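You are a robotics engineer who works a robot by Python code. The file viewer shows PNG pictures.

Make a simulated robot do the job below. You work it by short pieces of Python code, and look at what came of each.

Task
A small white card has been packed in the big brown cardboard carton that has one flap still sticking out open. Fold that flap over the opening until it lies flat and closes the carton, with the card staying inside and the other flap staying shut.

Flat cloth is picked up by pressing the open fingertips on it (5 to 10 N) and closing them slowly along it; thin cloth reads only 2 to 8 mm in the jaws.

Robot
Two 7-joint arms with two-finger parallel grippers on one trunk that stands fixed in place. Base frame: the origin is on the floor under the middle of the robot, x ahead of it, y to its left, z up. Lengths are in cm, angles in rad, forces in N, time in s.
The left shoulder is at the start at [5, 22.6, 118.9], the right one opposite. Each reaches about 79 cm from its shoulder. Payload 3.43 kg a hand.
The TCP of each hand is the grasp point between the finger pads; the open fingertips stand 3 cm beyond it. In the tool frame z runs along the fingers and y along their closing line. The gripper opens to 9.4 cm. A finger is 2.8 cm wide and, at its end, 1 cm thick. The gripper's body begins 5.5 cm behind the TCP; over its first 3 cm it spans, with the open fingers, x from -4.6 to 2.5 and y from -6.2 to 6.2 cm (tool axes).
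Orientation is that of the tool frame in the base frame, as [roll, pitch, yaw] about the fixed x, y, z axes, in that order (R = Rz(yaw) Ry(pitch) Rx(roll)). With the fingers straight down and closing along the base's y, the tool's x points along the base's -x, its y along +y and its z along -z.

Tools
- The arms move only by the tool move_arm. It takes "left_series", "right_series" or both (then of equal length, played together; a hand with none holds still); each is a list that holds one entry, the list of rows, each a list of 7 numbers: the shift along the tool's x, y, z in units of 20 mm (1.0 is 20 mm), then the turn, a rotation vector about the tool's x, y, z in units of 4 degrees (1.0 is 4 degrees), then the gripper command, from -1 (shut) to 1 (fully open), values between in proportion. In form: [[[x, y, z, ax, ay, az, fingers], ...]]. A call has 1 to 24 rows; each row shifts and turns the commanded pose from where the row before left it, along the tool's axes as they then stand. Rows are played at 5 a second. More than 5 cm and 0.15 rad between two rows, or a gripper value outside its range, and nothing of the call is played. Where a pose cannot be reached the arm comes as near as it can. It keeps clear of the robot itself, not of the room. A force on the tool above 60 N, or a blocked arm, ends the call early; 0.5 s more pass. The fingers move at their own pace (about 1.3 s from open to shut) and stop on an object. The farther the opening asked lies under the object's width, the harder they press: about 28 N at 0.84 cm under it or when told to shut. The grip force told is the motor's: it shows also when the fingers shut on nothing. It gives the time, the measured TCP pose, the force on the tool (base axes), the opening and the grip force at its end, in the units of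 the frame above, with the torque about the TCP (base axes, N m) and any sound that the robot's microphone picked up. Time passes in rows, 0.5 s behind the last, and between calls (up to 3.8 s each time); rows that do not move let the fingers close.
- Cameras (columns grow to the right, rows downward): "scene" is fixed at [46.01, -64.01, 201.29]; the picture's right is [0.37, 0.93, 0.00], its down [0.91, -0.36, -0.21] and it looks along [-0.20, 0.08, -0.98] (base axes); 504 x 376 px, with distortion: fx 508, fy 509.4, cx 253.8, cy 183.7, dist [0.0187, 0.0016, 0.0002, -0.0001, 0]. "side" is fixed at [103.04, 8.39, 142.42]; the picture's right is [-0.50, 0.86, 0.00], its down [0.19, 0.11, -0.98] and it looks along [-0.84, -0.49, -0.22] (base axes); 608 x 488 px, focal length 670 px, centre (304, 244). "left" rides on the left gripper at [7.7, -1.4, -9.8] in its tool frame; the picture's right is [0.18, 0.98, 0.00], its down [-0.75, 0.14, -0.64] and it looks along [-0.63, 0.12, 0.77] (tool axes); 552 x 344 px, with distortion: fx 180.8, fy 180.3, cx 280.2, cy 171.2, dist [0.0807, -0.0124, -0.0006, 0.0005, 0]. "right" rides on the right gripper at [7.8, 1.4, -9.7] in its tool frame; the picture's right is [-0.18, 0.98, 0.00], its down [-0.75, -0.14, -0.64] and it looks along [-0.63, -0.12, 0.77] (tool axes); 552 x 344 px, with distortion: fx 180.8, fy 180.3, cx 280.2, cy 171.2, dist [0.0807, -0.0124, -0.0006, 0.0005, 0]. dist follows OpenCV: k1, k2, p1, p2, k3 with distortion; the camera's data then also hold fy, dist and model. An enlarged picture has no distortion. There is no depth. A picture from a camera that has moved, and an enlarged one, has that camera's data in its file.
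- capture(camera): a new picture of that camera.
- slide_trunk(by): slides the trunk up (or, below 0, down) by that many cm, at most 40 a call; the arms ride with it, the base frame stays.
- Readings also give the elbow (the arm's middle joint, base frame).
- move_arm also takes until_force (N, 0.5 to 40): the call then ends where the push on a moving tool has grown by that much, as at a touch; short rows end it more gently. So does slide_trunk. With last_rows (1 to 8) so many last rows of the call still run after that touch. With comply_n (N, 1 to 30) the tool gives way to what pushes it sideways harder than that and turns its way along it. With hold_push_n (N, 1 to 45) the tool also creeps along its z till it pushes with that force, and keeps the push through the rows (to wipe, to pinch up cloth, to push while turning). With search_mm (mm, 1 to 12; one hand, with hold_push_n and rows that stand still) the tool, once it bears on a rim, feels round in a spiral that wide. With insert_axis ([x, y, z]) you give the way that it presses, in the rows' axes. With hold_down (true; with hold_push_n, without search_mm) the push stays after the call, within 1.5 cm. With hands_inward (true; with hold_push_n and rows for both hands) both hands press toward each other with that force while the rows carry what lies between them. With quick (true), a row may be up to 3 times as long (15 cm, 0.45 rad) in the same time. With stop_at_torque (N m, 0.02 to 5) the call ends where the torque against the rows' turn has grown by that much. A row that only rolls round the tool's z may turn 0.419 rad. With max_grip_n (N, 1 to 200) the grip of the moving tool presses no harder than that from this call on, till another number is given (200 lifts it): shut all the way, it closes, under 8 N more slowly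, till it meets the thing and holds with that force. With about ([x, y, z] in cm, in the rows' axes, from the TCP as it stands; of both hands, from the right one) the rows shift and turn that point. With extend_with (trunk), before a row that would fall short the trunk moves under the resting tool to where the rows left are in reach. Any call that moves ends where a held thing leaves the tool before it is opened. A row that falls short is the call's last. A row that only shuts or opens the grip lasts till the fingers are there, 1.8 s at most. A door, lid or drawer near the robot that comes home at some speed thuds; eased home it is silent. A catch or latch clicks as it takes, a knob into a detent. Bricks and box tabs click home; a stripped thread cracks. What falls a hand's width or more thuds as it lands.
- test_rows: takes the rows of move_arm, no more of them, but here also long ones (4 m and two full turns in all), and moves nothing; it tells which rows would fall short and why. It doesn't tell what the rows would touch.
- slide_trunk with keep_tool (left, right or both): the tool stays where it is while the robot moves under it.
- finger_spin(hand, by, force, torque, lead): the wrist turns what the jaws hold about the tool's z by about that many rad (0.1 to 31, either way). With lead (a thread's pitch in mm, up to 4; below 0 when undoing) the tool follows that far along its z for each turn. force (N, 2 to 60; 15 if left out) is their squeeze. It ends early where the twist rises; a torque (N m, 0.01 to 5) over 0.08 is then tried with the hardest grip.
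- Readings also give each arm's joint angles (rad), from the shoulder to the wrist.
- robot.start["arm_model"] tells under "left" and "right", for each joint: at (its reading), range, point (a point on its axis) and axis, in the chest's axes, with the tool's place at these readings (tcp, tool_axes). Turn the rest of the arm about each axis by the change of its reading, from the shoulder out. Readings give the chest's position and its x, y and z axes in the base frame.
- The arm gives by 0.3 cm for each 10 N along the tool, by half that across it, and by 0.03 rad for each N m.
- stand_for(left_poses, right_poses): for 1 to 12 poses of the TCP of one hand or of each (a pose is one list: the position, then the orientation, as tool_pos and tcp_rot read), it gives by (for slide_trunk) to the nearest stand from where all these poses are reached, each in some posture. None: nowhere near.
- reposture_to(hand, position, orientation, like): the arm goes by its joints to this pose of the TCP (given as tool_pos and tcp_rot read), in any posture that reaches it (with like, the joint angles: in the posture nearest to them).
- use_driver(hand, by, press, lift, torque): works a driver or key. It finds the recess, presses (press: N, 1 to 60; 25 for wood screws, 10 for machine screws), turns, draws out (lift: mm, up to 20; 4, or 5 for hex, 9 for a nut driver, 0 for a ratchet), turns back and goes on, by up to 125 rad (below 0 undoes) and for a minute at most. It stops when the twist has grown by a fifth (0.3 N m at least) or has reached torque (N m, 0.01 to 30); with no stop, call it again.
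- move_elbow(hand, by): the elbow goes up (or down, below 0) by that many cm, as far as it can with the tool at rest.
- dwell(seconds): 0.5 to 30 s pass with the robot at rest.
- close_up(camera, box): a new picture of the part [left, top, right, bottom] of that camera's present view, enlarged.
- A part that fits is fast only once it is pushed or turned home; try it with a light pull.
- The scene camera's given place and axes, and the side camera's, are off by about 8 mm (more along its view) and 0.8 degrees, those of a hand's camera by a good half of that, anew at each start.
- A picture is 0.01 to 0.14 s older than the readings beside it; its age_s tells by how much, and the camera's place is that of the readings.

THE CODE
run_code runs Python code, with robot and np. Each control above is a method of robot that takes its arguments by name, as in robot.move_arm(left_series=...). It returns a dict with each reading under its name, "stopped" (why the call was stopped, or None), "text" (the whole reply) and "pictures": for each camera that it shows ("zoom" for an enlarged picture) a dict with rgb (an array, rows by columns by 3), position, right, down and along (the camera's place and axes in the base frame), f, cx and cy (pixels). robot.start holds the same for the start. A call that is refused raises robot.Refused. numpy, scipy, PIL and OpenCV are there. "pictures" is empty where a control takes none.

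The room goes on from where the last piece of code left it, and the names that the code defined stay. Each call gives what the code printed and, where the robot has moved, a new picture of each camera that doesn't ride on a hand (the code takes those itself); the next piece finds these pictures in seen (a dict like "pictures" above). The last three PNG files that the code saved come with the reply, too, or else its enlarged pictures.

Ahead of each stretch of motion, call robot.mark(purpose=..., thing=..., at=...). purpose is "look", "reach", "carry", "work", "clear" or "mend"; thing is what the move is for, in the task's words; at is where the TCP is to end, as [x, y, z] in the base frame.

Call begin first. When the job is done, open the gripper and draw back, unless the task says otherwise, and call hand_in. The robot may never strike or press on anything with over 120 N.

Request:
begin()

```text
The code runs in /workdir/runs/start0.
clock: 0.0
left_tool_pos: [34.11, -5.77, 128.74]
left_tcp_rot: [3.141, -0.001, -3.141]
left_ft_force: [-0.8, 0.6, -0.7]
left_ft_torque: [0.02, -0.01, -0.01]
left_width: 9.39
left_grip_force: 0.1
left_joint angles: [2.136, 0.003, -1.272, 1.306, 2.08, -1.962, 1.492]
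left_elbow: [30.23, 20.79, 135.93]
right_tool_pos: [23.89, -33.27, 131.89]
right_tcp_rot: [3.141, 0.001, 3.141]
right_ft_force: [0.0, 0.6, -0.5]
right_ft_torque: [0.03, -0.01, 0.03]
right_width: 9.39
right_grip_force: 0.1
right_joint angles: [0.295, 2.215, 0.466, 1.866, -0.651, 1.993, -2.574]
right_elbow: [1.08, -46.2, 137.58]
trunk travel left (down, up): [-21.6, 5.0]
chest position: [-0.07, -0.0, 118.87]
chest axes: [[1.0, 0.0, 0.0], [0.0, 1.0, 0.0], [0.0, 0.0, 1.0]]
at 0 s; pictures: scene, side
```

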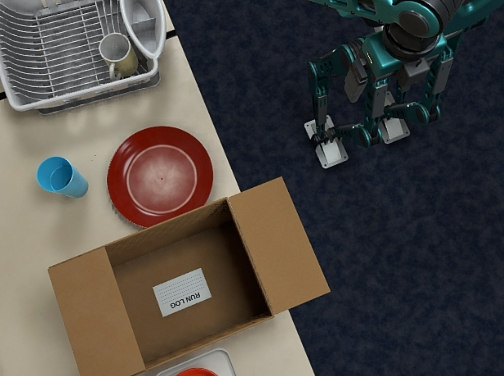

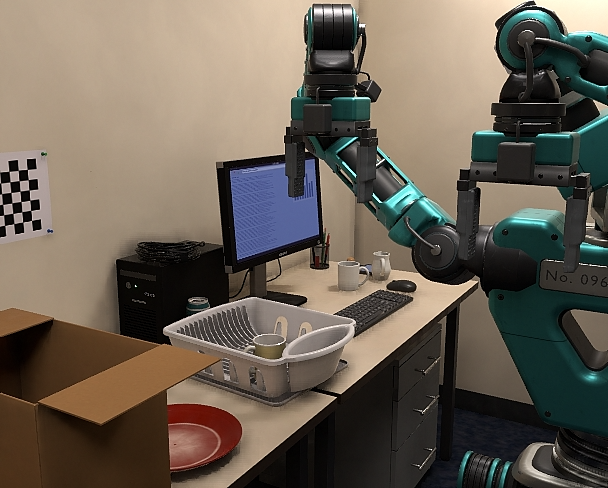

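```python
from PIL import Image
import json
S=robot.start
print(S.keys())
for k,p in S['pictures'].items():
    print(k,{a:(b if a!='rgb' else b.shape) for a,b in p.items()})
print(S['arm_model'])
z1=robot.close_up(camera='scene',box=[20,140,350,376])
z2=robot.close_up(camera='side',box=[0,280,260,488])
for n,z in (('z1',z1),('z2',z2)):
    p=z['pictures']['zoom']; print({a:(b if a!='rgb' else b.shape) for a,b in p.items()})
    Image.fromarray(p['rgb']).save(n+'.png')
```

```text
dict_keys(['stopped', 'text', 'clock', 'left_tool_pos', 'left_tcp_rot', 'left_ft_force', 'left_ft_torque', 'left_width', 'left_grip_force', 'left_joint angles', 'left_elbow', 'right_tool_pos', 'right_tcp_rot', 'right_ft_force', 'right_ft_torque', 'right_width', 'right_grip_force', 'right_joint angles', 'right_elbow', 'trunk travel left (down, up)', 'chest position', 'chest axes', 'pictures', 'arm_model'])
scene {'position': array([ 46.01, -64.01, 201.29]), 'right': array([0.369 , 0.9294, 0.    ]), 'down': array([ 0.9081, -0.3606, -0.2129]), 'along': array([-0.1979,  0.0786, -0.9771]), 'f': 508.0, 'cx': 253.8, 'cy': 183.7, 'fy': 509.4, 'dist': array([ 0.0187,  0.0016,  0.0002, -0.0001,  0.    ]), 'model': 'radial', 'age_s': 0.03, 'rgb': (376, 504, 3)}
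right {'position': array([ 16.01, -31.88, 141.71]), 'right': array([ 1.848e-01,  9.828e-01, -1.000e-04]), 'down': array([ 0.7533, -0.1416,  0.6422]), 'along': array([ 0.6311, -0.1188, -0.7665]), 'f': 180.8, 'cx': 280.2, 'cy': 171.2, 'fy': 180.3, 'dist': array([ 0.0807, -0.0124, -0.0006,  0.0005,  0.    ]), 'model': 'radial', 'age_s': 0.03, 'rgb': (344, 552, 3)}
left {'position': array([ 26.52,  -7.24, 138.58]), 'right': array([-1.839e-01,  9.830e-01,  9.000e-04]), 'down': array([0.7542, 0.1405, 0.6414]), 'along': array([ 0.6303,  0.1186, -0.7672]), 'f': 180.8, 'cx': 280.2, 'cy': 171.2, 'fy': 180.3, 'dist': array([ 0.0807, -0.0124, -0.0006,  0.0005,  0.    ]), 'model': 'radial', 'age_s': 0.036, 'rgb': (344, 552, 3)}
side {'position': array([103.04,   8.39, 142.42]), 'right': array([-0.5017,  0.865 ,  0.    ]), 'down': array([ 0.1905,  0.1105, -0.9754]), 'along': array([-0.8438, -0.4894, -0.2203]), 'f': 670.4, 'cx': 304.0, 'cy': 244.0, 'age_s': 0.019, 'rgb': (488, 608, 3)}
{'left': {'at': [2.13558, 0.00332, -1.27304, 1.3062, 2.08078, -1.9614, 1.49295], 'range': [[-1.15192, 2.96706], [-0.40143, 2.56563], [-2.56563, 2.56563], [0.03491, 2.51327], [-2.86234, 2.86234], [-2.00713, 2.00713], [-3.00197, 3.00197]], 'point': [[5.0, 16.12, 0.0], [5.0, 22.56, 0.0], [12.7, 22.59, 4.88], [30.35, 20.75, 16.76], [32.74, 12.59, 21.25], [34.18, -5.84, 28.86], [34.18, -5.84, 23.36]], 'axis': [[0.0, -1.0, 0.0], [-0.5353, 0.0, 0.8447], [-0.8447, -0.0033, -0.5352], [0.5125, -0.2934, -0.807], [-0.0719, 0.9218, -0.3808], [-0.997, -0.0778, 0.0], [0.0, 0.0001, 1.0]], 'slides': [False, False, False, False, False, False, False], 'tcp': [34.18, -5.85, 9.86], 'tool_axes': [[-1.0, -0.0001, 0.0], [-0.0001, 1.0, -0.0001], [0.0, -0.0001, -1.0]]}, 'right': {'at': [0.29548, 2.21482, 0.46565, 1.86593, -0.65136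, 1.99352, -2.57384], 'range': [[-1.15192, 2.96706], [-0.40143, 2.56563], [-2.56563, 2.56563], [0.03491, 2.51327], [-2.86234, 2.86234], [-2.00713, 2.00713], [-3.00197, 3.00197]], 'point': [[5.0, -16.12, 0.0], [5.0, -22.56, 0.0], [3.41, -29.85, 5.24], [1.19, -46.32, 18.66], [8.52, -43.07, 23.97], [23.89, -33.27, 32.18], [23.89, -33.27, 26.68]], 'axis': [[0.0, -1.0, 0.0], [-0.9567, 0.0, -0.2911], [-0.1748, -0.7997, 0.5744], [-0.6376, 0.5365, 0.5528], [0.7687, 0.4906, 0.4105], [-0.538, 0.843, 0.0], [0.0002, 0.0001, -1.0]], 'slides': [False, False, False, False, False, False, False], 'tcp': [23.89, -33.27, 13.18], 'tool_axes': [[-1.0, -0.0004, -0.0002], [-0.0004, 1.0, 0.0001], [0.0002, 0.0001, -1.0]]}}
{'position': array([ 46.01, -64.01, 201.29]), 'right': array([0.369 , 0.9294, 0.    ]), 'down': array([ 0.9081, -0.3606, -0.2129]), 'along': array([-0.1979,  0.0786, -0.9771]), 'f': 778.3, 'cx': 356.6, 'cy': 81.6, 'age_s': 0.03, 'rgb': (376, 504, 3)}
{'position': array([103.04,   8.39, 142.42]), 'right': array([-0.5017,  0.865 ,  0.    ]), 'down': array([ 0.1905,  0.1105, -0.9754]), 'along': array([-0.8438, -0.4894, -0.2203]), 'f': 1567.7, 'cx': 710.9, 'cy': -82.6, 'age_s': 0.019, 'rgb': (488, 608, 3)}
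at 0 s; pictures: z1.png, z2.png
```

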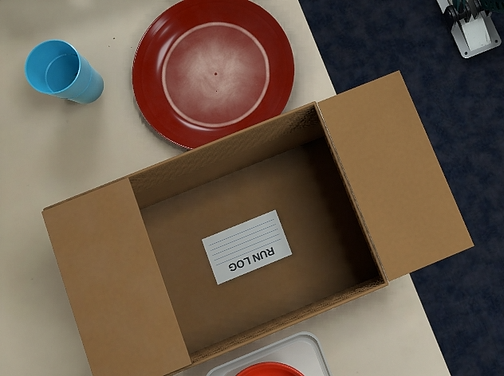

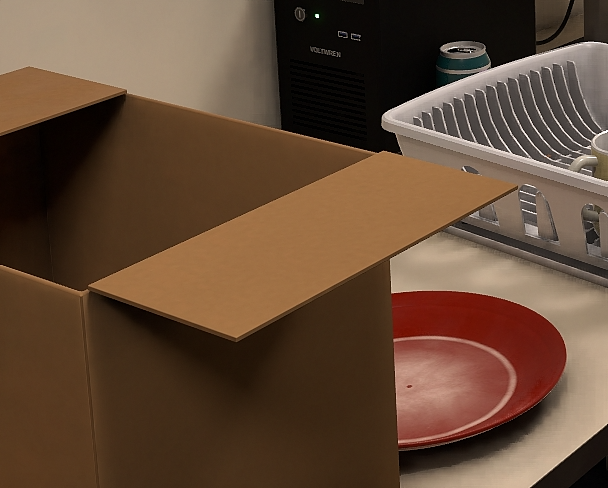

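```python
import cv2
Z={}
def cu(name,cam,box,scale=2):
    z=robot.close_up(camera=cam,box=box); p=z['pictures']['zoom']; Z[name]=p
    im=Image.fromarray(p['rgb']); im=im.resize((im.width*scale,im.height*scale),Image.LANCZOS); im.save(name+'.png'); return p
cu('a','scene',[190,165,400,325])
cu('b','side',[20,320,240,470])
Image.fromarray(np.vstack([S['pictures']['left']['rgb'],S['pictures']['right']['rgb']])).resize((1104,1376)).save('h.png')
for k in 'ab': print({a:(b if a!='rgb' else b.shape) for a,b in Z[k].items()})
```

```text
{'position': array([ 46.01, -64.01, 201.29]), 'right': array([0.369 , 0.9294, 0.    ]), 'down': array([ 0.9081, -0.3606, -0.2129]), 'along': array([-0.1979,  0.0786, -0.9771]), 'f': 1199.8, 'cx': 154.8, 'cy': 44.0, 'age_s': 0.03, 'rgb': (376, 504, 3)}
{'position': array([103.04,   8.39, 142.42]), 'right': array([-0.5017,  0.865 ,  0.    ]), 'down': array([ 0.1905,  0.1105, -0.9754]), 'along': array([-0.8438, -0.4894, -0.2203]), 'f': 1852.7, 'cx': 784.9, 'cy': -173.3, 'age_s': 0.019, 'rgb': (488, 608, 3)}
at 0 s; pictures: a.png, b.png, h.png
```

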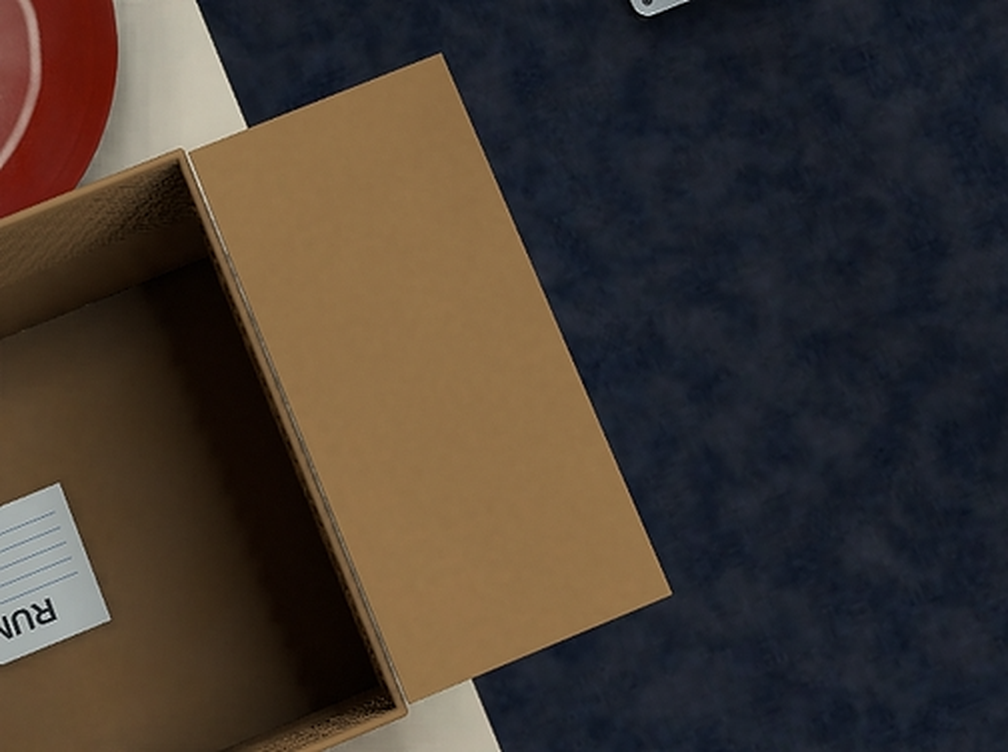

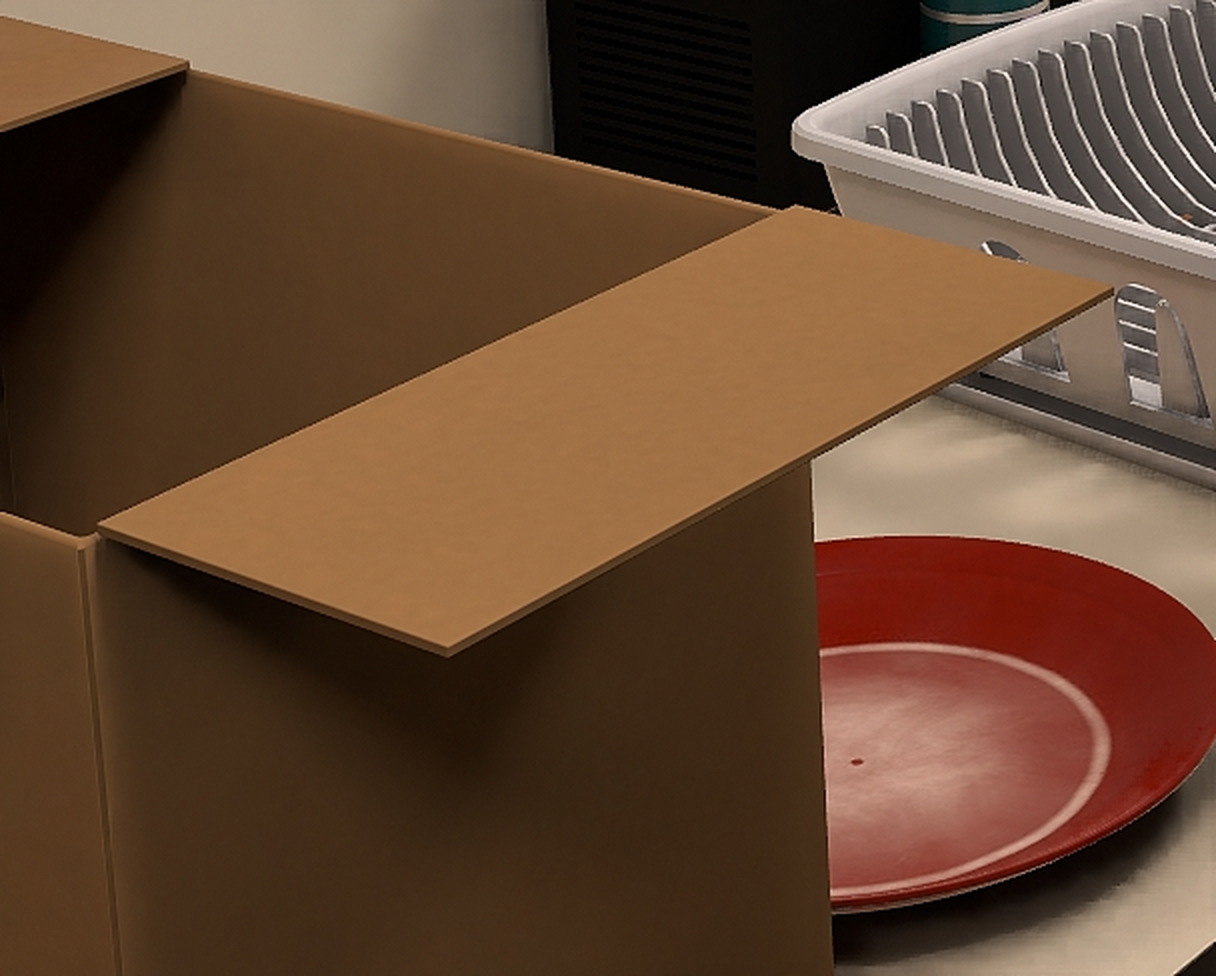

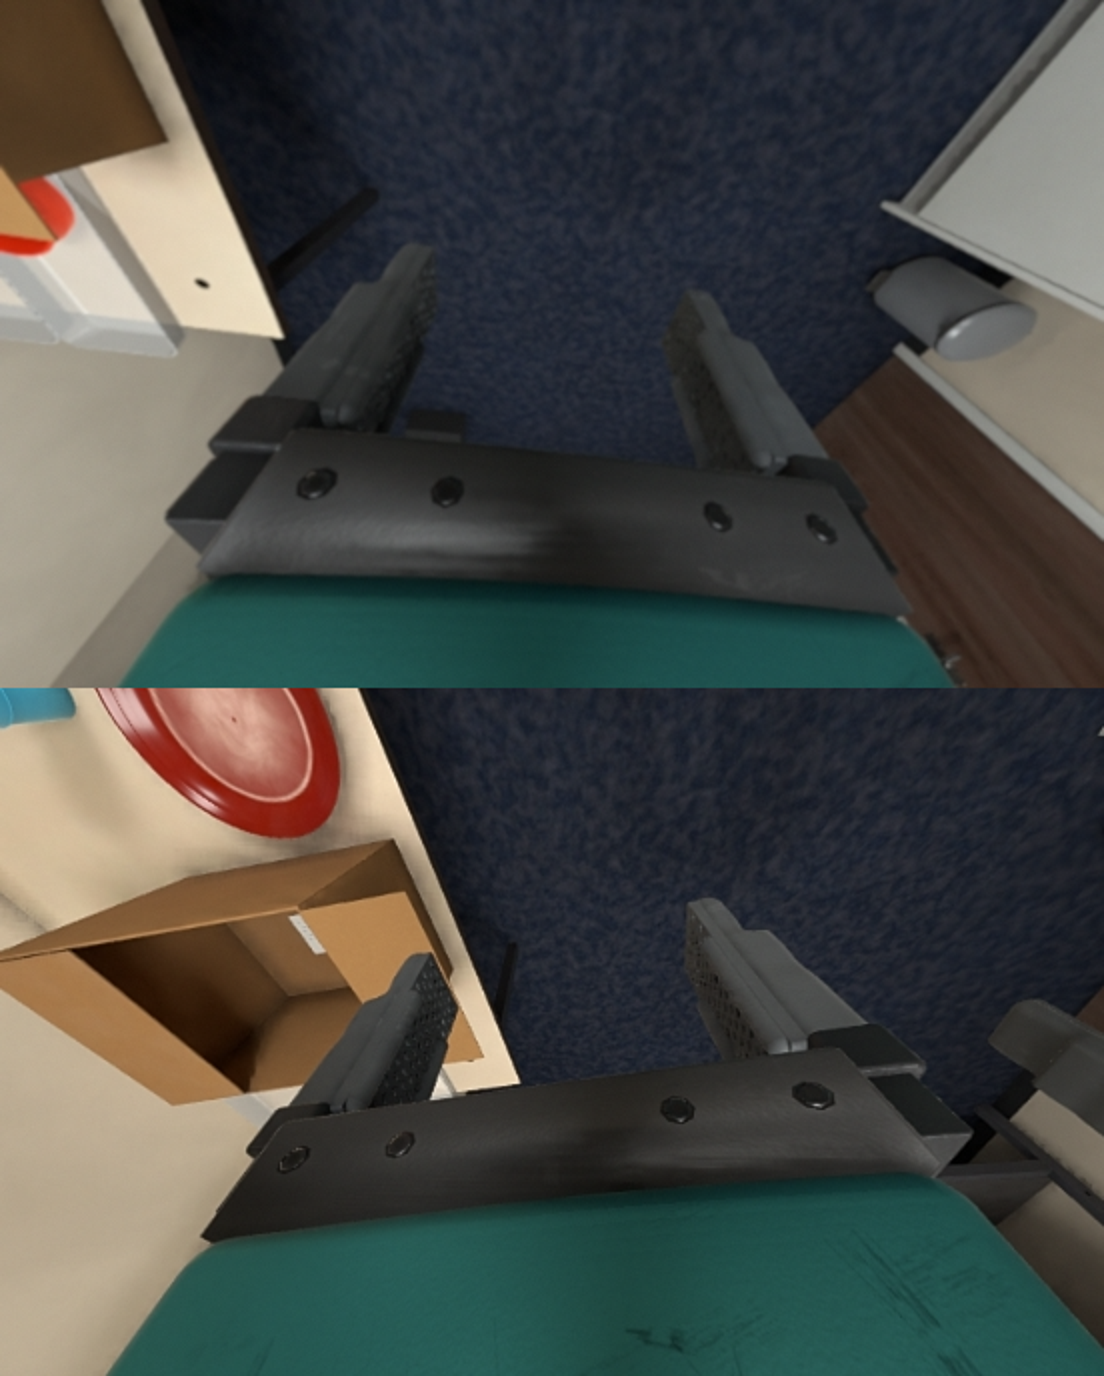

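```python
def ray(p,u,v,s=1):
    u=(u+0.5)/s-0.5; v=(v+0.5)/s-0.5
    fx=p['f']; fy=p.get('fy',fx)
    if 'dist' in p:
        K=np.array([[fx,0,p['cx']],[0,fy,p['cy']],[0,0,1]])
        x,y=cv2.undistortPointsIter(np.array([[[u,v]]],float),K,np.array(p['dist']),None,None,(3,100,1e-9))[0,0]
    else: x,y=(u-p['cx'])/fx,(v-p['cy'])/fy
    d=x*np.array(p['right'])+y*np.array(p['down'])+np.array(p['along'])
    return np.array(p['position'],float),d/np.linalg.norm(d)
def tri(*rs):
    A=np.zeros((3,3));b=np.zeros(3)
    for o,d in rs:
        M=np.eye(3)-np.outer(d,d);A+=M;b+=M@o
    X=np.linalg.solve(A,b)
    return X,[round(float(np.linalg.norm(np.cross(X-o,d))),2) for o,d in rs]
def atz(r,z):
    o,d=r; return o+d*(z-o[2])/d[2]
def proj(p,X):
    d=np.array(X,float)-p['position']; c=np.array([d@p['right'],d@p['down'],d@p['along']])
    x,y=c[:2]/c[2]
    if 'dist' in p:
        k1,k2,p1,p2,k3=p['dist']; r2=x*x+y*y; f=1+k1*r2+k2*r2*r2
        x,y=x*f+2*p1*x*y+p2*(r2+2*x*x),y*f+p1*(r2+2*y*y)+2*p2*x*y
    return np.array([p['f']*x+p['cx'],p.get('fy',p['f'])*y+p['cy']])
np.set_printoptions(precision=2,suppress=True)
A={'hn':(189,153),'tn':(442,53),'tf':(672,594),'hf':(409,703)}
B={'hn':(797,205),'tn':(1113,288),'tf':(448,648),'hf':(99,523)}
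C={'hn':(298,221),'tn':(405,204),'tf':(483,369)}
P={}
for k in A:
    P[k],e=tri(ray(Z['a'],*A[k],2),ray(Z['b'],*B[k],2)); print(k,P[k],e)
    if k in C: print('   3:',tri(ray(Z['a'],*A[k],2),ray(Z['b'],*B[k],2),ray(S['pictures']['right'],*C[k],2)))
p1=z1['pictures']['zoom'];p2=z2['pictures']['zoom']
print('shut tip near',tri(ray(p1,129,178),ray(p2,126,89)), tri(ray(p1,129,178),ray(p2,126,89),ray(S['pictures']['right'],73,260,2)))
print('shut hinge near',tri(ray(p1,42,211),ray(p2,30,67)))
print(np.linalg.norm(P['tn']-P['hn']),np.linalg.norm(P['tf']-P['hf']),np.linalg.norm(P['hf']-P['hn']))
print('plate centre',tri(ray(p1,215.5,74),ray(p2,409,386),ray(S['pictures']['right'],234,31,2)))
cu('c','scene',[280,20,480,175]);cu('d','side',[260,80,420,215]);cu('e','side',[430,130,608,285])
```

```text
hn [ 26.8  -61.78 103.2 ] [0.05, 0.05]
   3: (array([ 26.53, -61.92, 103.03]), [0.29, 0.07, 0.27])
tn [ 26.73 -50.39 102.99] [0.01, 0.01]
   3: (array([ 26.58, -50.41, 102.86]), [0.13, 0.11, 0.15])
tf [ 50.78 -50.35 103.16] [0.08, 0.08]
   3: (array([ 50.77, -50.28, 103.07]), [0.04, 0.17, 0.15])
hf [ 50.81 -61.73 103.37] [0.08, 0.08]
shut tip near (array([ 27.11, -87.2 , 103.35]), [0.03, 0.03]) (array([ 26.82, -87.42, 103.18]), [0.31, 0.08, 0.32])
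shut hinge near (array([ 26.99, -98.58, 103.2 ]), [0.02, 0.02])
11.39230977731144 11.379386614403556 24.011448881963254
plate centre (array([  9.84, -75.61,  73.46]), [0.39, 0.13, 0.47])
at 0 s; pictures: c.png, d.png, e.png
```

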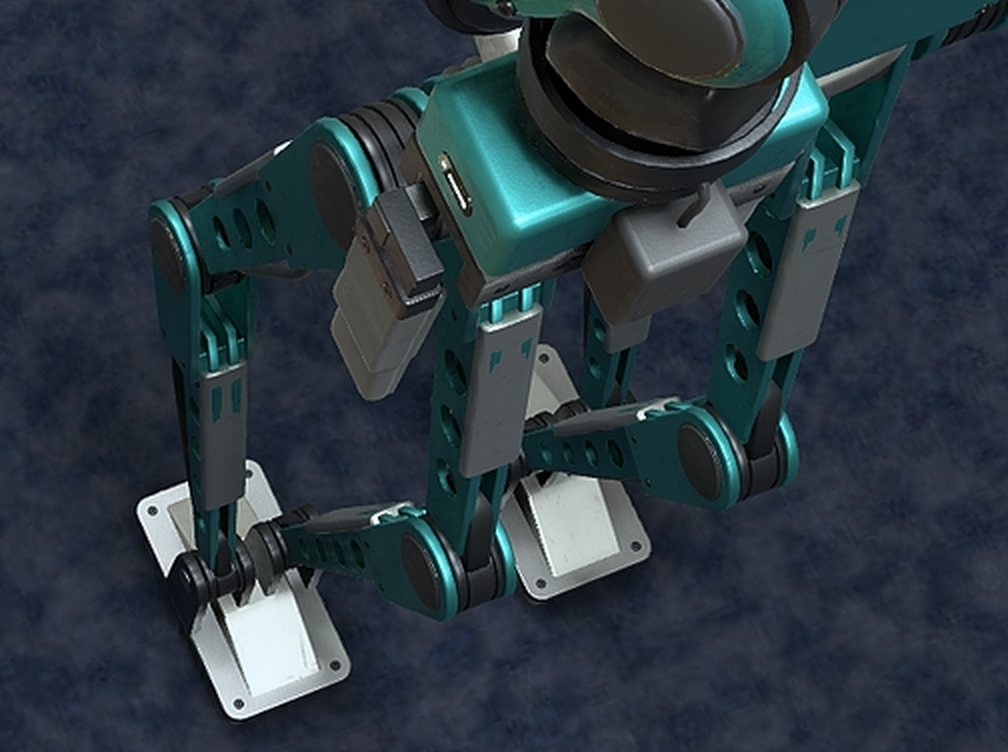

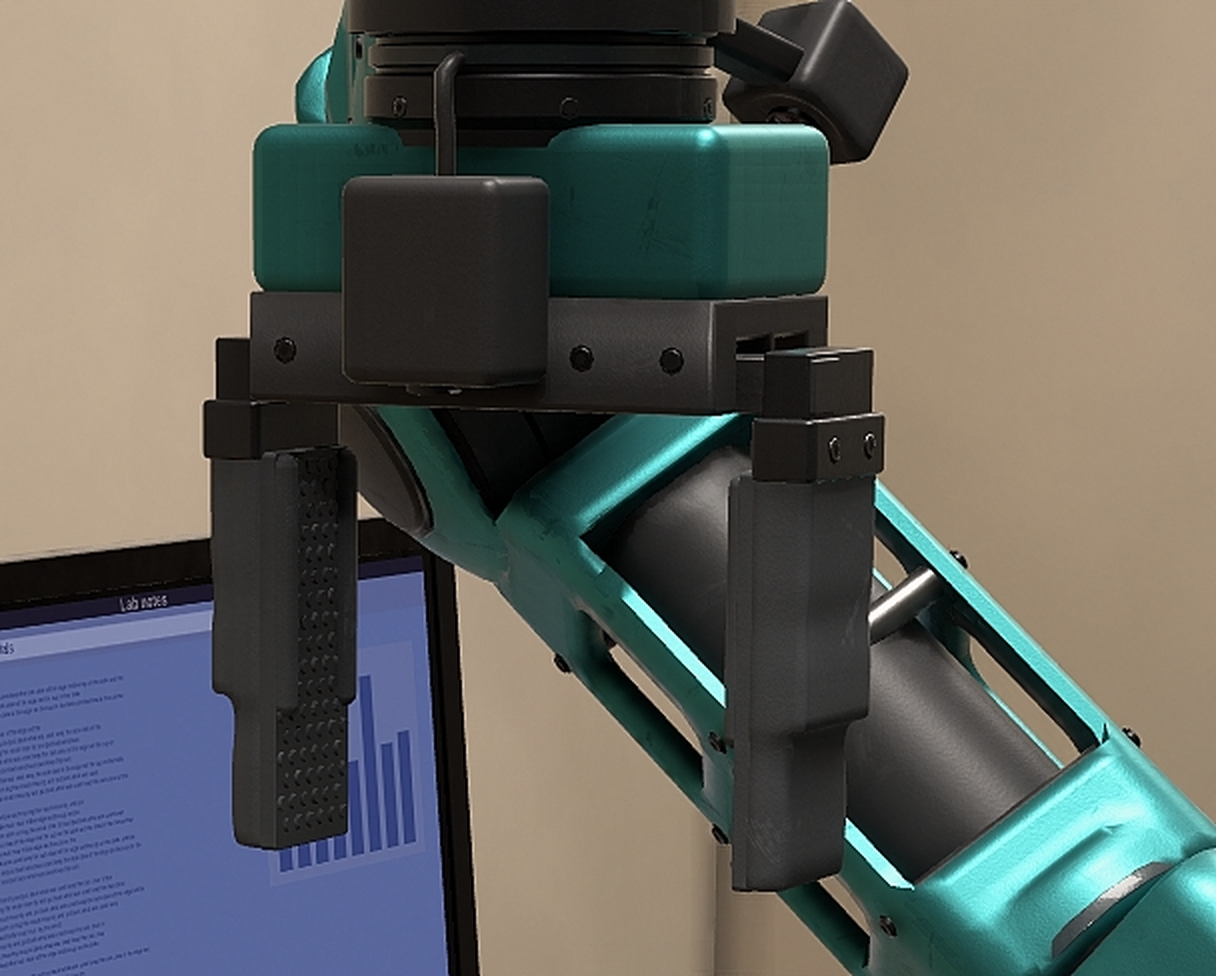

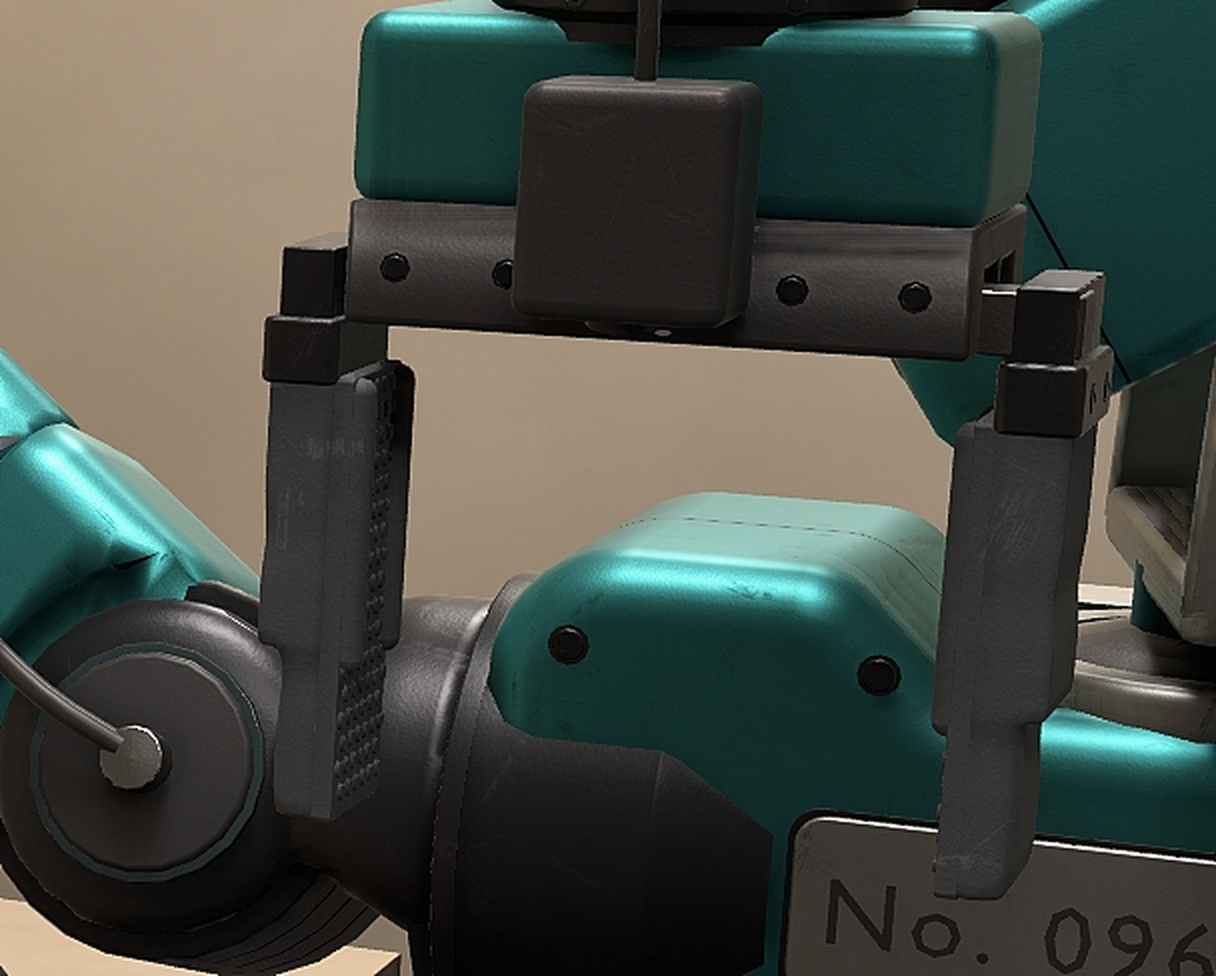

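```python
from scipy.spatial.transform import Rotation as Rot, Slerp
tp=np.array(S['right_tool_pos'])
for dy in(-4.7,4.7):
    for dx in (1.1,-1.1):
        X=tp+[dx,dy,-3]; print('R',dx,dy,(proj(Z['d'],X)+.5)*2,(proj(Z['c'],X)+.5)*2,(proj(Z['c'],X+[0,np.sign(dy),0])+.5)*2,(proj(S['pictures']['right'],X)+.5)*2+[0,688])
tl=np.array(S['left_tool_pos'])
for dy in(-4.7,4.7):
    for dx in (1.1,-1.1):
        X=tl+[dx,dy,-3]; print('L',dx,dy,(proj(Z['e'],X)+.5)*2)
print('table edge',atz(ray(Z['a'],472,680,2),73),atz(ray(Z['a'],246,126,2),73))
print('wall corners',atz(ray(Z['a'],183,148,2),103),atz(ray(Z['a'],406,715,2),103))
def Rof(r,h='right'): return Rot.from_euler('xyz',r[h+'_tcp_rot'])
def rows_from(p0,R0,poses,g):
    rows=[];p=np.array(p0,float);R=R0
    for i,(q,Q) in enumerate(poses):
        d=R.inv().apply(q-p)/2; w=(R.inv()*Q).as_rotvec()/np.radians(4)
        rows.append([*map(float,d),*map(float,w),float(g[i] if hasattr(g,'__len__') else g)]); p=np.array(q);R=Q
    return rows
Rdown=Rot.from_matrix(np.diag([-1,1,-1]))
def ori(phi,yaw=0): # fingers phi degrees under level, pointing to -y, yawed toward +x
    return Rot.from_euler('z',yaw,degrees=True)*Rot.from_euler('x',-(90-phi),degrees=True)*Rdown
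print(ori(30,20).as_matrix())
H=np.array([38.7,-61.9,103.0])
def tipat(th,r): return H+r*np.array([0,np.cos(np.radians(th)),np.sin(np.radians(th))])
for yaw in (0,20,35):
    poses=[]
    for th,phi in ((-20,30),(0,30),(30,30),(60,35),(90,45),(120,55),(150,65),(178,70)):
        Q=ori(phi,yaw); poses.append((tipat(th,8.5)-Q.apply([0,0,3]),Q))
    Q=ori(30,yaw); poses.insert(0,(np.array([38.7,-47,101.5])-Q.apply([0,0,3]),Q))
    t=robot.test_rows(right_series=[rows_from(tp,Rof(S),poses,-1)]); print(yaw,t['text'])
```

```text
R 1.1 -4.7 [298.83 826.84] [420.79 375.09] [391.37 386.28] [ 464.45 1017.83]
R -1.1 -4.7 [357.11 812.24] [391.81 313.48] [362.53 324.55] [444.93 975.8 ]
R 1.1 4.7 [749.52 865.71] [694.42 270.97] [723.22 260.01] [680.29 984.65]
R -1.1 4.7 [801.4  849.54] [664.19 210.52] [692.86 199.68] [682.02 935.47]
L 1.1 -4.7 [369.02 794.87]
L -1.1 -4.7 [406.24 768.34]
L 1.1 4.7 [967.56 867.11]
L -1.1 4.7 [990.83 836.78]
table edge [ 52.35 -57.48  73.  ] [ 20.68 -57.71  73.  ]
wall corners [ 26.51 -61.97 103.  ] [ 51.14 -61.95 103.  ]
[[-0.94 -0.17  0.3 ]
 [-0.34  0.47 -0.81]
 [ 0.   -0.87 -0.5 ]]
0 right hand would fall short: row 7, 8, 9 (row 7: joint 7 at its end (1 is at the shoulder); short by 1.3 cm and 0.052 rad; another posture of the arm reaches the last pose; with extend_with the robot looks for a place from which the rows are in reach)
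20 right hand would fall short: row 7, 8, 9 (row 7: joint 2, 7 at its end (1 is at the shoulder); short by 4.5 cm and 0.175 rad; another posture of the arm reaches the last pose; with extend_with the robot looks for a place from which the rows are in reach)
35 right hand would fall short: row 6, 7, 8, 9 (row 6: joint 2, 7 at its end (1 is at the shoulder); short by 1.1 cm and 0.052 rad; another posture of the arm reaches the last pose; with extend_with the robot looks for a place from which the rows are in reach)
at 0 s; pictures: scene, side
```

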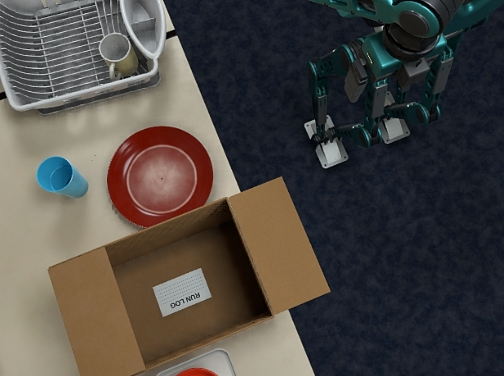

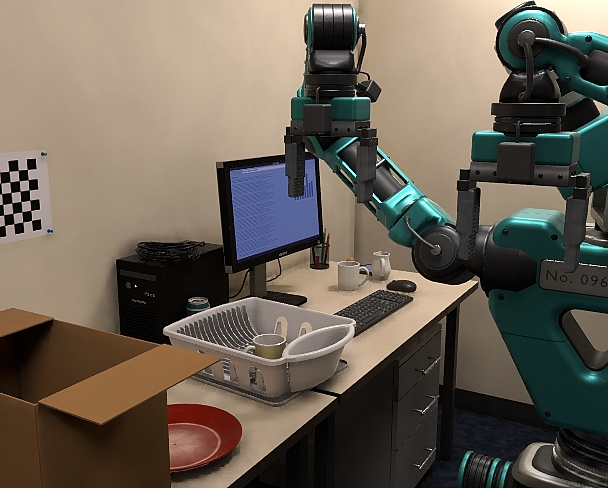

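```python
print({k:v for k,v in t.items() if k!='pictures'})
M=S['arm_model']['right']; CH=np.array(S['chest position'])
def fk(q,ch=CH):
    R=np.eye(3);T=np.zeros(3);pts=[];axs=[]
    for i in range(7):
        p=np.array(M['point'][i]);a=np.array(M['axis'][i]);a=a/np.linalg.norm(a)
        pts.append(R@p+T+ch);axs.append(R@a)
        Ri=Rot.from_rotvec(a*(q[i]-M['at'][i])).as_matrix()
        T=T+R@(p-Ri@p);R=R@Ri
    return R@np.array(M['tcp'])+T+ch,R@np.array(M['tool_axes']).T,np.array(pts),np.array(axs)
lo,hi=np.array(M['range']).T
def ik(q,p,Q):
    q=np.array(q,float)
    for it in range(60):
        x,R,pts,axs=fk(q)
        e=np.r_[(p-x)/30,(Q*Rot.from_matrix(R).inv()).as_rotvec()]
        if np.linalg.norm(e)<1e-4:break
        J=np.vstack([np.cross(axs,x-pts).T/30,axs.T])
        dq=J.T@np.linalg.solve(J@J.T+1e-3*np.eye(6),e)
        m=((q+dq>hi)|(q+dq<lo))
        if m.any():
            J[:,m]=0; dq=J.T@np.linalg.solve(J@J.T+1e-3*np.eye(6),e)
        q=np.clip(q+dq,lo,hi)
    return q,np.linalg.norm(e)
def follow(q,p,R,poses,show=True):
    for (p2,R2) in poses:
        sl=Slerp([0,1],Rot.concatenate([R,R2]))
        for s in np.linspace(0,1,11)[1:]:
            q,e=ik(q,p+(p2-p)*s,sl(s))
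        p,R=p2,R2
        if show: print('  q',q,'err %.3f'%e,'elbow',fk(q)[2][3],'wrist',fk(q)[2][5])
    return q
H=np.array([38.5,-61.5,103.2])
def ori(phi,yaw=0,roll=0):
    return Rot.from_euler('z',yaw,degrees=True)*Rot.from_euler('x',-(90-phi),degrees=True)*Rdown*Rot.from_euler('z',roll,degrees=True)
def path(yaw,roll,phis):
    poses=[]
    for th,phi in zip((-20,0,30,60,90,120,150,185),phis):
        Q=ori(phi,yaw,roll); poses.append((tipat(th,8.5)-Q.apply([0,0,3]),Q))
    Q=ori(phis[0],yaw,roll); poses.insert(0,(np.array([38.5,-47,101.5])-Q.apply([0,0,3]),Q))
    return poses
for yaw,roll,phis in ((0,0,(30,30,30,35,45,55,65,70)),(0,0,(30,30,30,32,36,40,46,52)),(0,20,(30,30,30,35,40,48,55,60)),(20,40,(30,30,30,35,40,48,55,60)),(0,90,(30,30,30,35,40,48,55,60)),(0,-20,(30,30,30,35,40,48,55,60))):
    poses=path(yaw,roll,phis)
    t=robot.test_rows(right_series=[rows_from(tp,Rof(S),poses,-1)]); print(yaw,roll,phis,t['text'], 'toolx',poses[0][1].apply([1,0,0]))
    follow(S['right_joint angles'],tp,Rof(S),poses)
```

```text
{'stopped': None, 'text': 'right hand would fall short: row 6, 7, 8, 9 (row 6: joint 2, 7 at its end (1 is at the shoulder); short by 1.1 cm and 0.052 rad; another posture of the arm reaches the last pose; with extend_with the robot looks for a place from which the rows are in reach)', 'right hand would fall short': 'row 6, 7, 8, 9 (row 6: joint 2, 7 at its end (1 is at the shoulder); short by 1.1 cm and 0.052 rad; another posture of the arm reaches the last pose; with extend_with the robot looks for a place from which the rows are in reach)'}
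0 0 (30, 30, 30, 35, 45, 55, 65, 70) right hand would fall short: row 7, 8, 9 (row 7: joint 7 at its end (1 is at the shoulder); short by 1.2 cm and 0.052 rad; another posture of the arm reaches the last pose; with extend_with the robot looks for a place from which the rows are in reach) toolx [-1.  0.  0.]
  q [-0.78  2.55  0.21  2.04 -1.81  1.52 -2.01] err 0.000 elbow [ 24.15 -39.16 135.67] wrist [ 38.5  -27.95 112.5 ]
  q [-0.75  2.44  0.07  1.97 -1.95  1.42 -2.1 ] err 0.000 elbow [ 22.21 -42.05 134.64] wrist [ 38.5  -34.46 111.29]
  q [-0.65  2.45  0.06  2.   -1.9   1.45 -2.16] err 0.000 elbow [ 20.75 -41.83 136.35] wrist [ 38.5  -33.95 114.2 ]
  q [-0.5   2.44  0.02  1.99 -1.87  1.46 -2.29] err 0.000 elbow [ 17.9  -42.07 138.32] wrist [ 38.5  -35.09 118.45]
  q [-0.33  2.38 -0.05  1.91 -1.82  1.4  -2.51] err 0.000 elbow [ 13.97 -43.66 138.88] wrist [ 38.5  -39.23 123.18]
  q [-0.21  2.27 -0.11  1.73 -1.71  1.33 -2.82] err 0.000 elbow [ 10.84 -45.99 137.41] wrist [ 38.5  -45.94 127.26]
  q [-0.13  2.24 -0.2   1.52 -1.6   1.22 -2.98] err 0.210 elbow [  9.3  -46.69 136.92] wrist [ 37.4  -53.16 130.83]
  q [1.04 0.6  0.6  1.26 2.55 1.96 1.96] err 0.000 elbow [ 26.89 -40.64 108.01] wrist [ 38.5  -59.56 127.39]
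  q [1.   0.61 0.69 1.15 2.59 1.89 1.98] err 0.000 elbow [ 26.16 -40.98 107.15] wrist [ 38.5  -62.44 123.13]
0 0 (30, 30, 30, 32, 36, 40, 46, 52) every row is in reach toolx [-1.  0.  0.]
  q [-0.78  2.55  0.21  2.04 -1.81  1.52 -2.01] err 0.000 elbow [ 24.15 -39.16 135.67] wrist [ 38.5  -27.95 112.5 ]
  q [-0.75  2.44  0.07  1.97 -1.95  1.42 -2.1 ] err 0.000 elbow [ 22.21 -42.05 134.64] wrist [ 38.5  -34.46 111.29]
  q [-0.65  2.45  0.06  2.   -1.9   1.45 -2.16] err 0.000 elbow [ 20.75 -41.83 136.35] wrist [ 38.5  -33.95 114.2 ]
  q [-0.5   2.44  0.02  1.99 -1.87  1.46 -2.29] err 0.000 elbow [ 17.9  -42.07 138.32] wrist [ 38.5  -35.09 118.45]
  q [-0.36  2.4  -0.05  1.93 -1.86  1.42 -2.46] err 0.000 elbow [ 14.74 -43.16 139.03] wrist [ 38.5  -38.59 122.22]
  q [-0.27  2.33 -0.13  1.81 -1.84  1.34 -2.65] err 0.000 elbow [ 12.42 -44.78 138.3 ] wrist [ 38.5  -43.7  124.63]
  q [-0.26  2.25 -0.17  1.67 -1.82  1.26 -2.8 ] err 0.000 elbow [ 11.62 -46.45 136.52] wrist [ 38.5 -48.9 124.7]
  q [-0.3   2.15 -0.17  1.53 -1.77  1.18 -2.94] err 0.000 elbow [ 11.59 -48.15 133.98] wrist [ 38.5  -53.58 123.27]
  q [-0.41  2.11 -0.17  1.43 -1.68  1.06 -3.  ] err 0.000 elbow [ 12.86 -48.79 132.15] wrist [ 38.5  -56.42 119.79]
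0 20 (30, 30, 30, 35, 40, 48, 55, 60) every row is in reach toolx [-0.94  0.17 -0.3 ]
  q [-0.77  2.56  0.2   2.04 -1.8   1.51 -1.66] err 0.000 elbow [ 24.25 -38.81 135.89] wrist [ 38.5  -27.95 112.5 ]
  q [-0.74  2.46  0.06  1.97 -1.94  1.41 -1.75] err 0.000 elbow [ 22.38 -41.71 134.87] wrist [ 38.5  -34.46 111.29]
  q [-0.65  2.47  0.05  2.   -1.9   1.43 -1.81] err 0.000 elbow [ 20.9  -41.48 136.6 ] wrist [ 38.5  -33.95 114.2 ]
  q [-0.5   2.46  0.01  1.99 -1.86  1.44 -1.93] err 0.000 elbow [ 18.04 -41.7  138.59] wrist [ 38.5  -35.09 118.45]
  q [-0.33  2.39 -0.07  1.91 -1.81  1.39 -2.16] err 0.000 elbow [ 14.1  -43.31 139.18] wrist [ 38.5  -39.23 123.18]
  q [-0.24  2.32 -0.13  1.78 -1.77  1.32 -2.37] err 0.000 elbow [ 11.77 -45.05 138.23] wrist [ 38.5  -44.65 125.84]
  q [-0.22  2.21 -0.16  1.59 -1.69  1.26 -2.61] err 0.000 elbow [ 10.71 -47.14 135.9 ] wrist [ 38.5  -51.03 126.91]
  q [-0.28  2.11 -0.13  1.42 -1.61  1.21 -2.78] err 0.000 elbow [ 11.01 -48.81 133.05] wrist [ 38.5  -56.24 125.47]
  q [-0.4   2.02 -0.07  1.33 -1.57  1.15 -2.85] err 0.000 elbow [ 11.86 -49.93 130.28] wrist [ 38.5  -58.97 121.51]
20 40 (30, 30, 30, 35, 40, 48, 55, 60) every row is in reach toolx [-0.83  0.04 -0.56]
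  q [-0.67  2.3   0.17  2.28 -2.24  1.56 -1.45] err 0.000 elbow [ 19.21 -44.9  133.84] wrist [ 31.99 -29.1  112.5 ]
  q [-0.54  2.19 -0.05  2.19 -2.4   1.41 -1.56] err 0.000 elbow [ 15.69 -47.39 132.83] wrist [ 31.99 -35.61 111.29]
  q [-0.43  2.21 -0.07  2.22 -2.33  1.42 -1.62] err 0.000 elbow [ 14.26 -46.95 134.54] wrist [ 31.99 -35.09 114.2 ]
  q [-0.23  2.25 -0.15  2.21 -2.25  1.38 -1.75] err 0.000 elbow [ 11.2  -46.47 136.65] wrist [ 31.99 -36.23 118.45]
  q [-0.03  2.26 -0.26  2.11 -2.1   1.24 -2.  ] err 0.000 elbow [  7.4  -46.4  137.65] wrist [ 32.34 -40.31 123.18]
  q [ 0.07  2.24 -0.35  1.95 -1.97  1.12 -2.24] err 0.000 elbow [  5.58 -46.87 137.2 ] wrist [ 32.74 -45.66 125.84]
  q [ 0.08  2.16 -0.38  1.73 -1.78  1.05 -2.53] err 0.000 elbow [  5.47 -48.19 135.31] wrist [ 33.47 -51.92 126.91]
  q [ 0.02  2.06 -0.35  1.54 -1.66  1.04 -2.74] err 0.000 elbow [  6.49 -49.77 132.45] wrist [ 34.19 -57.   125.47]
  q [-0.08  1.95 -0.3   1.44 -1.63  1.02 -2.82] err 0.000 elbow [  7.68 -51.01 129.37] wrist [ 34.74 -59.63 121.51]
0 90 (30, 30, 30, 35, 40, 48, 55, 60) every row is in reach toolx [-0.    0.5  -0.87]
  q [-0.78  2.52  0.24  2.04 -1.83  1.56 -0.45] err 0.000 elbow [ 23.92 -39.94 135.13] wrist [ 38.5  -27.95 112.5 ]
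  q [-0.75  2.41  0.09  1.97 -1.97  1.45 -0.55] err 0.000 elbow [ 21.82 -42.8  134.11] wrist [ 38.5  -34.46 111.29]
  q [-0.65  2.41  0.09  2.   -1.93  1.48 -0.6 ] err 0.000 elbow [ 20.39 -42.63 135.77] wrist [ 38.5  -33.95 114.2 ]
  q [-0.5   2.41  0.05  1.99 -1.89  1.49 -0.73] err 0.000 elbow [ 17.58 -42.9  137.67] wrist [ 38.5  -35.09 118.45]
  q [-0.33  2.34 -0.03  1.91 -1.85  1.44 -0.95] err 0.000 elbow [ 13.66 -44.45 138.15] wrist [ 38.5  -39.23 123.18]
  q [-0.23  2.26 -0.09  1.78 -1.81  1.37 -1.16] err 0.000 elbow [ 11.33 -46.05 137.16] wrist [ 38.5  -44.65 125.84]
  q [-0.21  2.16 -0.12  1.59 -1.73  1.3  -1.39] err 0.000 elbow [ 10.31 -47.9  134.88] wrist [ 38.5  -51.03 126.91]
  q [-0.27  2.07 -0.09  1.42 -1.66  1.25 -1.56] err 0.000 elbow [ 10.64 -49.35 132.17] wrist [ 38.5  -56.24 125.47]
  q [-0.39  1.99 -0.03  1.33 -1.61  1.18 -1.63] err 0.000 elbow [ 11.5  -50.32 129.53] wrist [ 38.5  -58.97 121.51]
0 -20 (30, 30, 30, 35, 40, 48, 55, 60) right hand would fall short: row 6, 7, 8, 9 (row 6: joint 2, 7 at its end (1 is at the shoulder); short by 0.8 cm and 0.017 rad; another posture of the arm reaches the last pose; with extend_with the robot looks for a place from which the rows are in reach) toolx [-0.94 -0.17  0.3 ]
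  q [-0.78  2.53  0.23  2.04 -1.82  1.54 -2.37] err 0.000 elbow [ 24.03 -39.59 135.37] wrist [ 38.5  -27.95 112.5 ]
  q [-0.75  2.42  0.08  1.97 -1.96  1.44 -2.46] err 0.000 elbow [ 22.   -42.46 134.35] wrist [ 38.5  -34.46 111.29]
  q [-0.65  2.43  0.08  2.   -1.92  1.47 -2.52] err 0.000 elbow [ 20.55 -42.27 136.04] wrist [ 38.5  -33.95 114.2 ]
  q [-0.5   2.42  0.03  1.99 -1.88  1.48 -2.64] err 0.000 elbow [ 17.73 -42.52 137.97] wrist [ 38.5  -35.08 118.45]
  q [-0.33  2.36 -0.04  1.91 -1.84  1.42 -2.87] err 0.000 elbow [ 13.8  -44.09 138.49] wrist [ 38.5  -39.23 123.18]
  q [-0.31  2.57 -0.3   1.8  -1.6   1.07 -3.  ] err 0.159 elbow [ 14.37 -39.6  142.27] wrist [ 38.24 -44.29 125.64]
  q [-0.6   2.57 -0.85  1.84 -0.93  0.34 -3.  ] err 0.963 elbow [ 19.97 -40.36 138.47] wrist [ 26.3  -55.33 113.88]
  q [-1.15  1.67 -2.57  1.93 -0.56 -2.01 -2.04] err 2.371 elbow [  6.08 -52.9  121.21] wrist [-18.31 -46.07 136.27]
  q [-1.15  1.67 -2.57  1.93 -0.56 -2.01 -2.04] err 2.440 elbow [  6.08 -52.9  121.21] wrist [-18.31 -46.07 136.27]
at 0 s; pictures: scene, side
```

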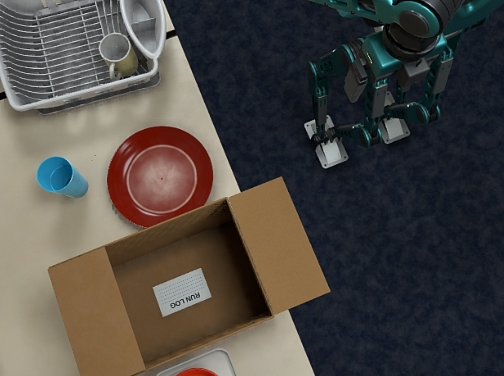

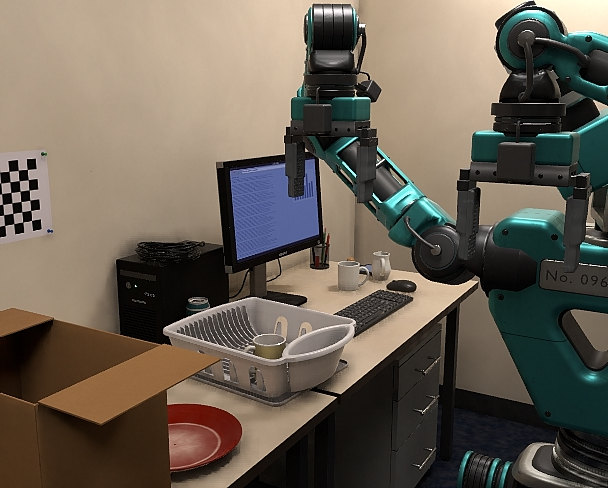

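```python
YAW,ROLL=12,30
def boxpts(xr,yr,zr,n=7):
    return np.array(np.meshgrid(np.linspace(*xr,n),np.linspace(*yr,n),np.linspace(*zr,n))).reshape(3,-1).T
FING=np.vstack([boxpts((-1.3,1.3),(-1,1),(0,3)),boxpts((-1.4,1.4),(-1.6,1.6),(-5.5,0))])
BODY=np.vstack([boxpts((-4.6,2.5),(-6.2,6.2),(-12,-5.5),11),boxpts((5,11),(-1.5,4),(-14,-8)),boxpts((-4,4),(-4,4),(-24,-12))])
def dflap(X,th):
    a=np.radians(th);u=np.array([0,np.cos(a),np.sin(a)]);n=np.array([0,-np.sin(a),np.cos(a)])
    d=X-H; l=np.c_[d[:,0],d@u,d@n]
    return np.linalg.norm(l-np.clip(l,[-12,0,-.3],[12.3,11.6,0]),axis=1).min()
def dbox(X): return np.linalg.norm(X-np.clip(X,[26.3,-99,73],[51.2,-61.3,103.1]),axis=1).min()
Q0=Rof(S);Q1=ori(25,YAW,ROLL)
t0=tp+Q0.apply([0,0,3]); t3=np.array([38.5,-52.6,97.2])
c1=np.array([30,-36,117.]);c2=np.array([36.3,-40,98.])
sl=Slerp([0,1],Rot.concatenate([Q0,Q1]))
N=18;appr=[]
for i in range(1,N+1):
    s=i/N; s=s*s*(3-2*s)
    tip=(1-s)**3*t0+3*s*(1-s)**2*c1+3*s*s*(1-s)*c2+s**3*t3
    Q=sl(min(1,s*(1.2-0.2*s))); p=tip-Q.apply([0,0,3]); appr.append((p,Q))
    print(tip,'%.1f %.1f %.1f'%(dflap(Q.apply(FING)+p,0),dflap(Q.apply(BODY)+p,0),dbox(Q.apply(np.vstack([FING,BODY]))+p)))
ra=rows_from(tp,Q0,appr,-1)
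print(np.linalg.norm(np.array(ra)[:,:3],axis=1)*2,np.linalg.norm(np.array(ra)[:,3:6],axis=1)*np.radians(4))
rest=[]
for th,phi in ((20,25),(60,31),(90,40),(120,49),(150,57),(185,60)):
    Q=ori(phi,YAW,ROLL); rest.append((tipat(th,8.8)-Q.apply([0,0,3]),Q))
print(robot.test_rows(right_series=[rows_from(tp,Q0,appr+rest,-1)])['text'])
follow(S['right_joint angles'],tp,Q0,appr[2::3]+rest)
```

```text
[ 24.06 -33.34 128.57] 29.8 35.5 37.1
[ 24.52 -33.55 127.64] 28.9 34.9 36.3
[ 25.25 -33.9  126.14] 27.5 33.7 35.1
[ 26.21 -34.38 124.1 ] 25.6 32.1 33.5
[ 27.34 -35.   121.57] 23.2 30.0 31.5
[ 28.61 -35.78 118.65] 20.5 27.4 29.2
[ 29.95 -36.73 115.45] 17.5 24.6 26.8
[ 31.32 -37.88 112.14] 14.5 21.6 24.5
[ 32.66 -39.23 108.89] 11.6 18.5 22.2
[ 33.92 -40.79 105.86] 8.9 15.6 20.0
[ 35.06 -42.53 103.21] 6.6 12.8 18.0
[ 36.04 -44.41 101.05] 4.8 10.3 16.1
[ 36.85 -46.34  99.43] 3.7 8.1 14.3
[ 37.48 -48.23  98.32] 3.4 6.2 12.5
[ 37.95 -49.94  97.67] 2.6 4.7 10.8
[ 38.26 -51.33  97.35] 2.2 3.5 9.4
[ 38.44 -52.27  97.23] 2.0 2.7 8.5
[ 38.5 -52.6  97.2] 1.9 2.4 8.2
[0.36 1.03 1.67 2.27 2.81 3.27 3.61 3.79 3.82 3.68 3.41 3.06 2.67 2.27
 1.87 1.44 0.94 0.33] [0.01 0.04 0.05 0.07 0.08 0.09 0.1  0.1  0.1  0.1  0.09 0.08 0.07 0.06
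 0.05 0.04 0.02 0.01]
every row is in reach
  q [ 0.29  2.2   0.44  1.97 -0.76  1.92 -2.54] err 0.000 elbow [  1.38 -46.61 137.21] wrist [ 24.47 -31.85 148.03]
  q [ 0.21  2.2   0.34  2.22 -1.06  1.71 -2.38] err 0.000 elbow [  2.96 -46.76 137.25] wrist [ 26.26 -28.85 139.4 ]
  q [-0.12  2.29  0.22  2.39 -1.54  1.47 -2.02] err 0.000 elbow [  9.3  -45.12 138.85] wrist [ 29.01 -26.88 126.72]
  q [-0.57  2.4   0.15  2.31 -1.98  1.43 -1.62] err 0.000 elbow [ 18.82 -42.94 136.73] wrist [ 31.83 -27.9  114.98]
  q [-0.81  2.42  0.09  2.15 -2.19  1.46 -1.47] err 0.000 elbow [ 22.94 -42.44 133.29] wrist [ 33.72 -31.14 108.3 ]
  q [-0.86  2.42  0.05  2.08 -2.25  1.46 -1.44] err 0.000 elbow [ 23.58 -42.58 132.23] wrist [ 34.36 -33.1  106.5 ]
  q [-0.5   2.43 -0.04  2.16 -2.14  1.44 -1.67] err 0.000 elbow [ 17.57 -42.53 138.07] wrist [ 34.36 -33.73 115.51]
  q [-0.22  2.38 -0.18  2.07 -2.03  1.29 -1.98] err 0.000 elbow [ 11.52 -43.68 139.79] wrist [ 34.58 -38.65 122.15]
  q [-0.08  2.32 -0.27  1.89 -1.86  1.16 -2.31] err 0.000 elbow [  8.42 -45.26 138.86] wrist [ 35.   -45.01 126.14]
  q [-0.05  2.21 -0.3   1.67 -1.7   1.1  -2.61] err 0.000 elbow [  7.8  -47.28 136.42] wrist [ 35.5  -51.78 127.42]
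  q [-0.12  2.09 -0.26  1.46 -1.58  1.09 -2.84] err 0.000 elbow [  8.63 -49.18 133.19] wrist [ 36.01 -57.4  126.05]
  q [-0.23  2.   -0.22  1.39 -1.58  1.04 -2.86] err 0.000 elbow [  9.68 -50.33 130.43] wrist [ 36.22 -59.51 121.49]
at 0 s; pictures: scene, side
```

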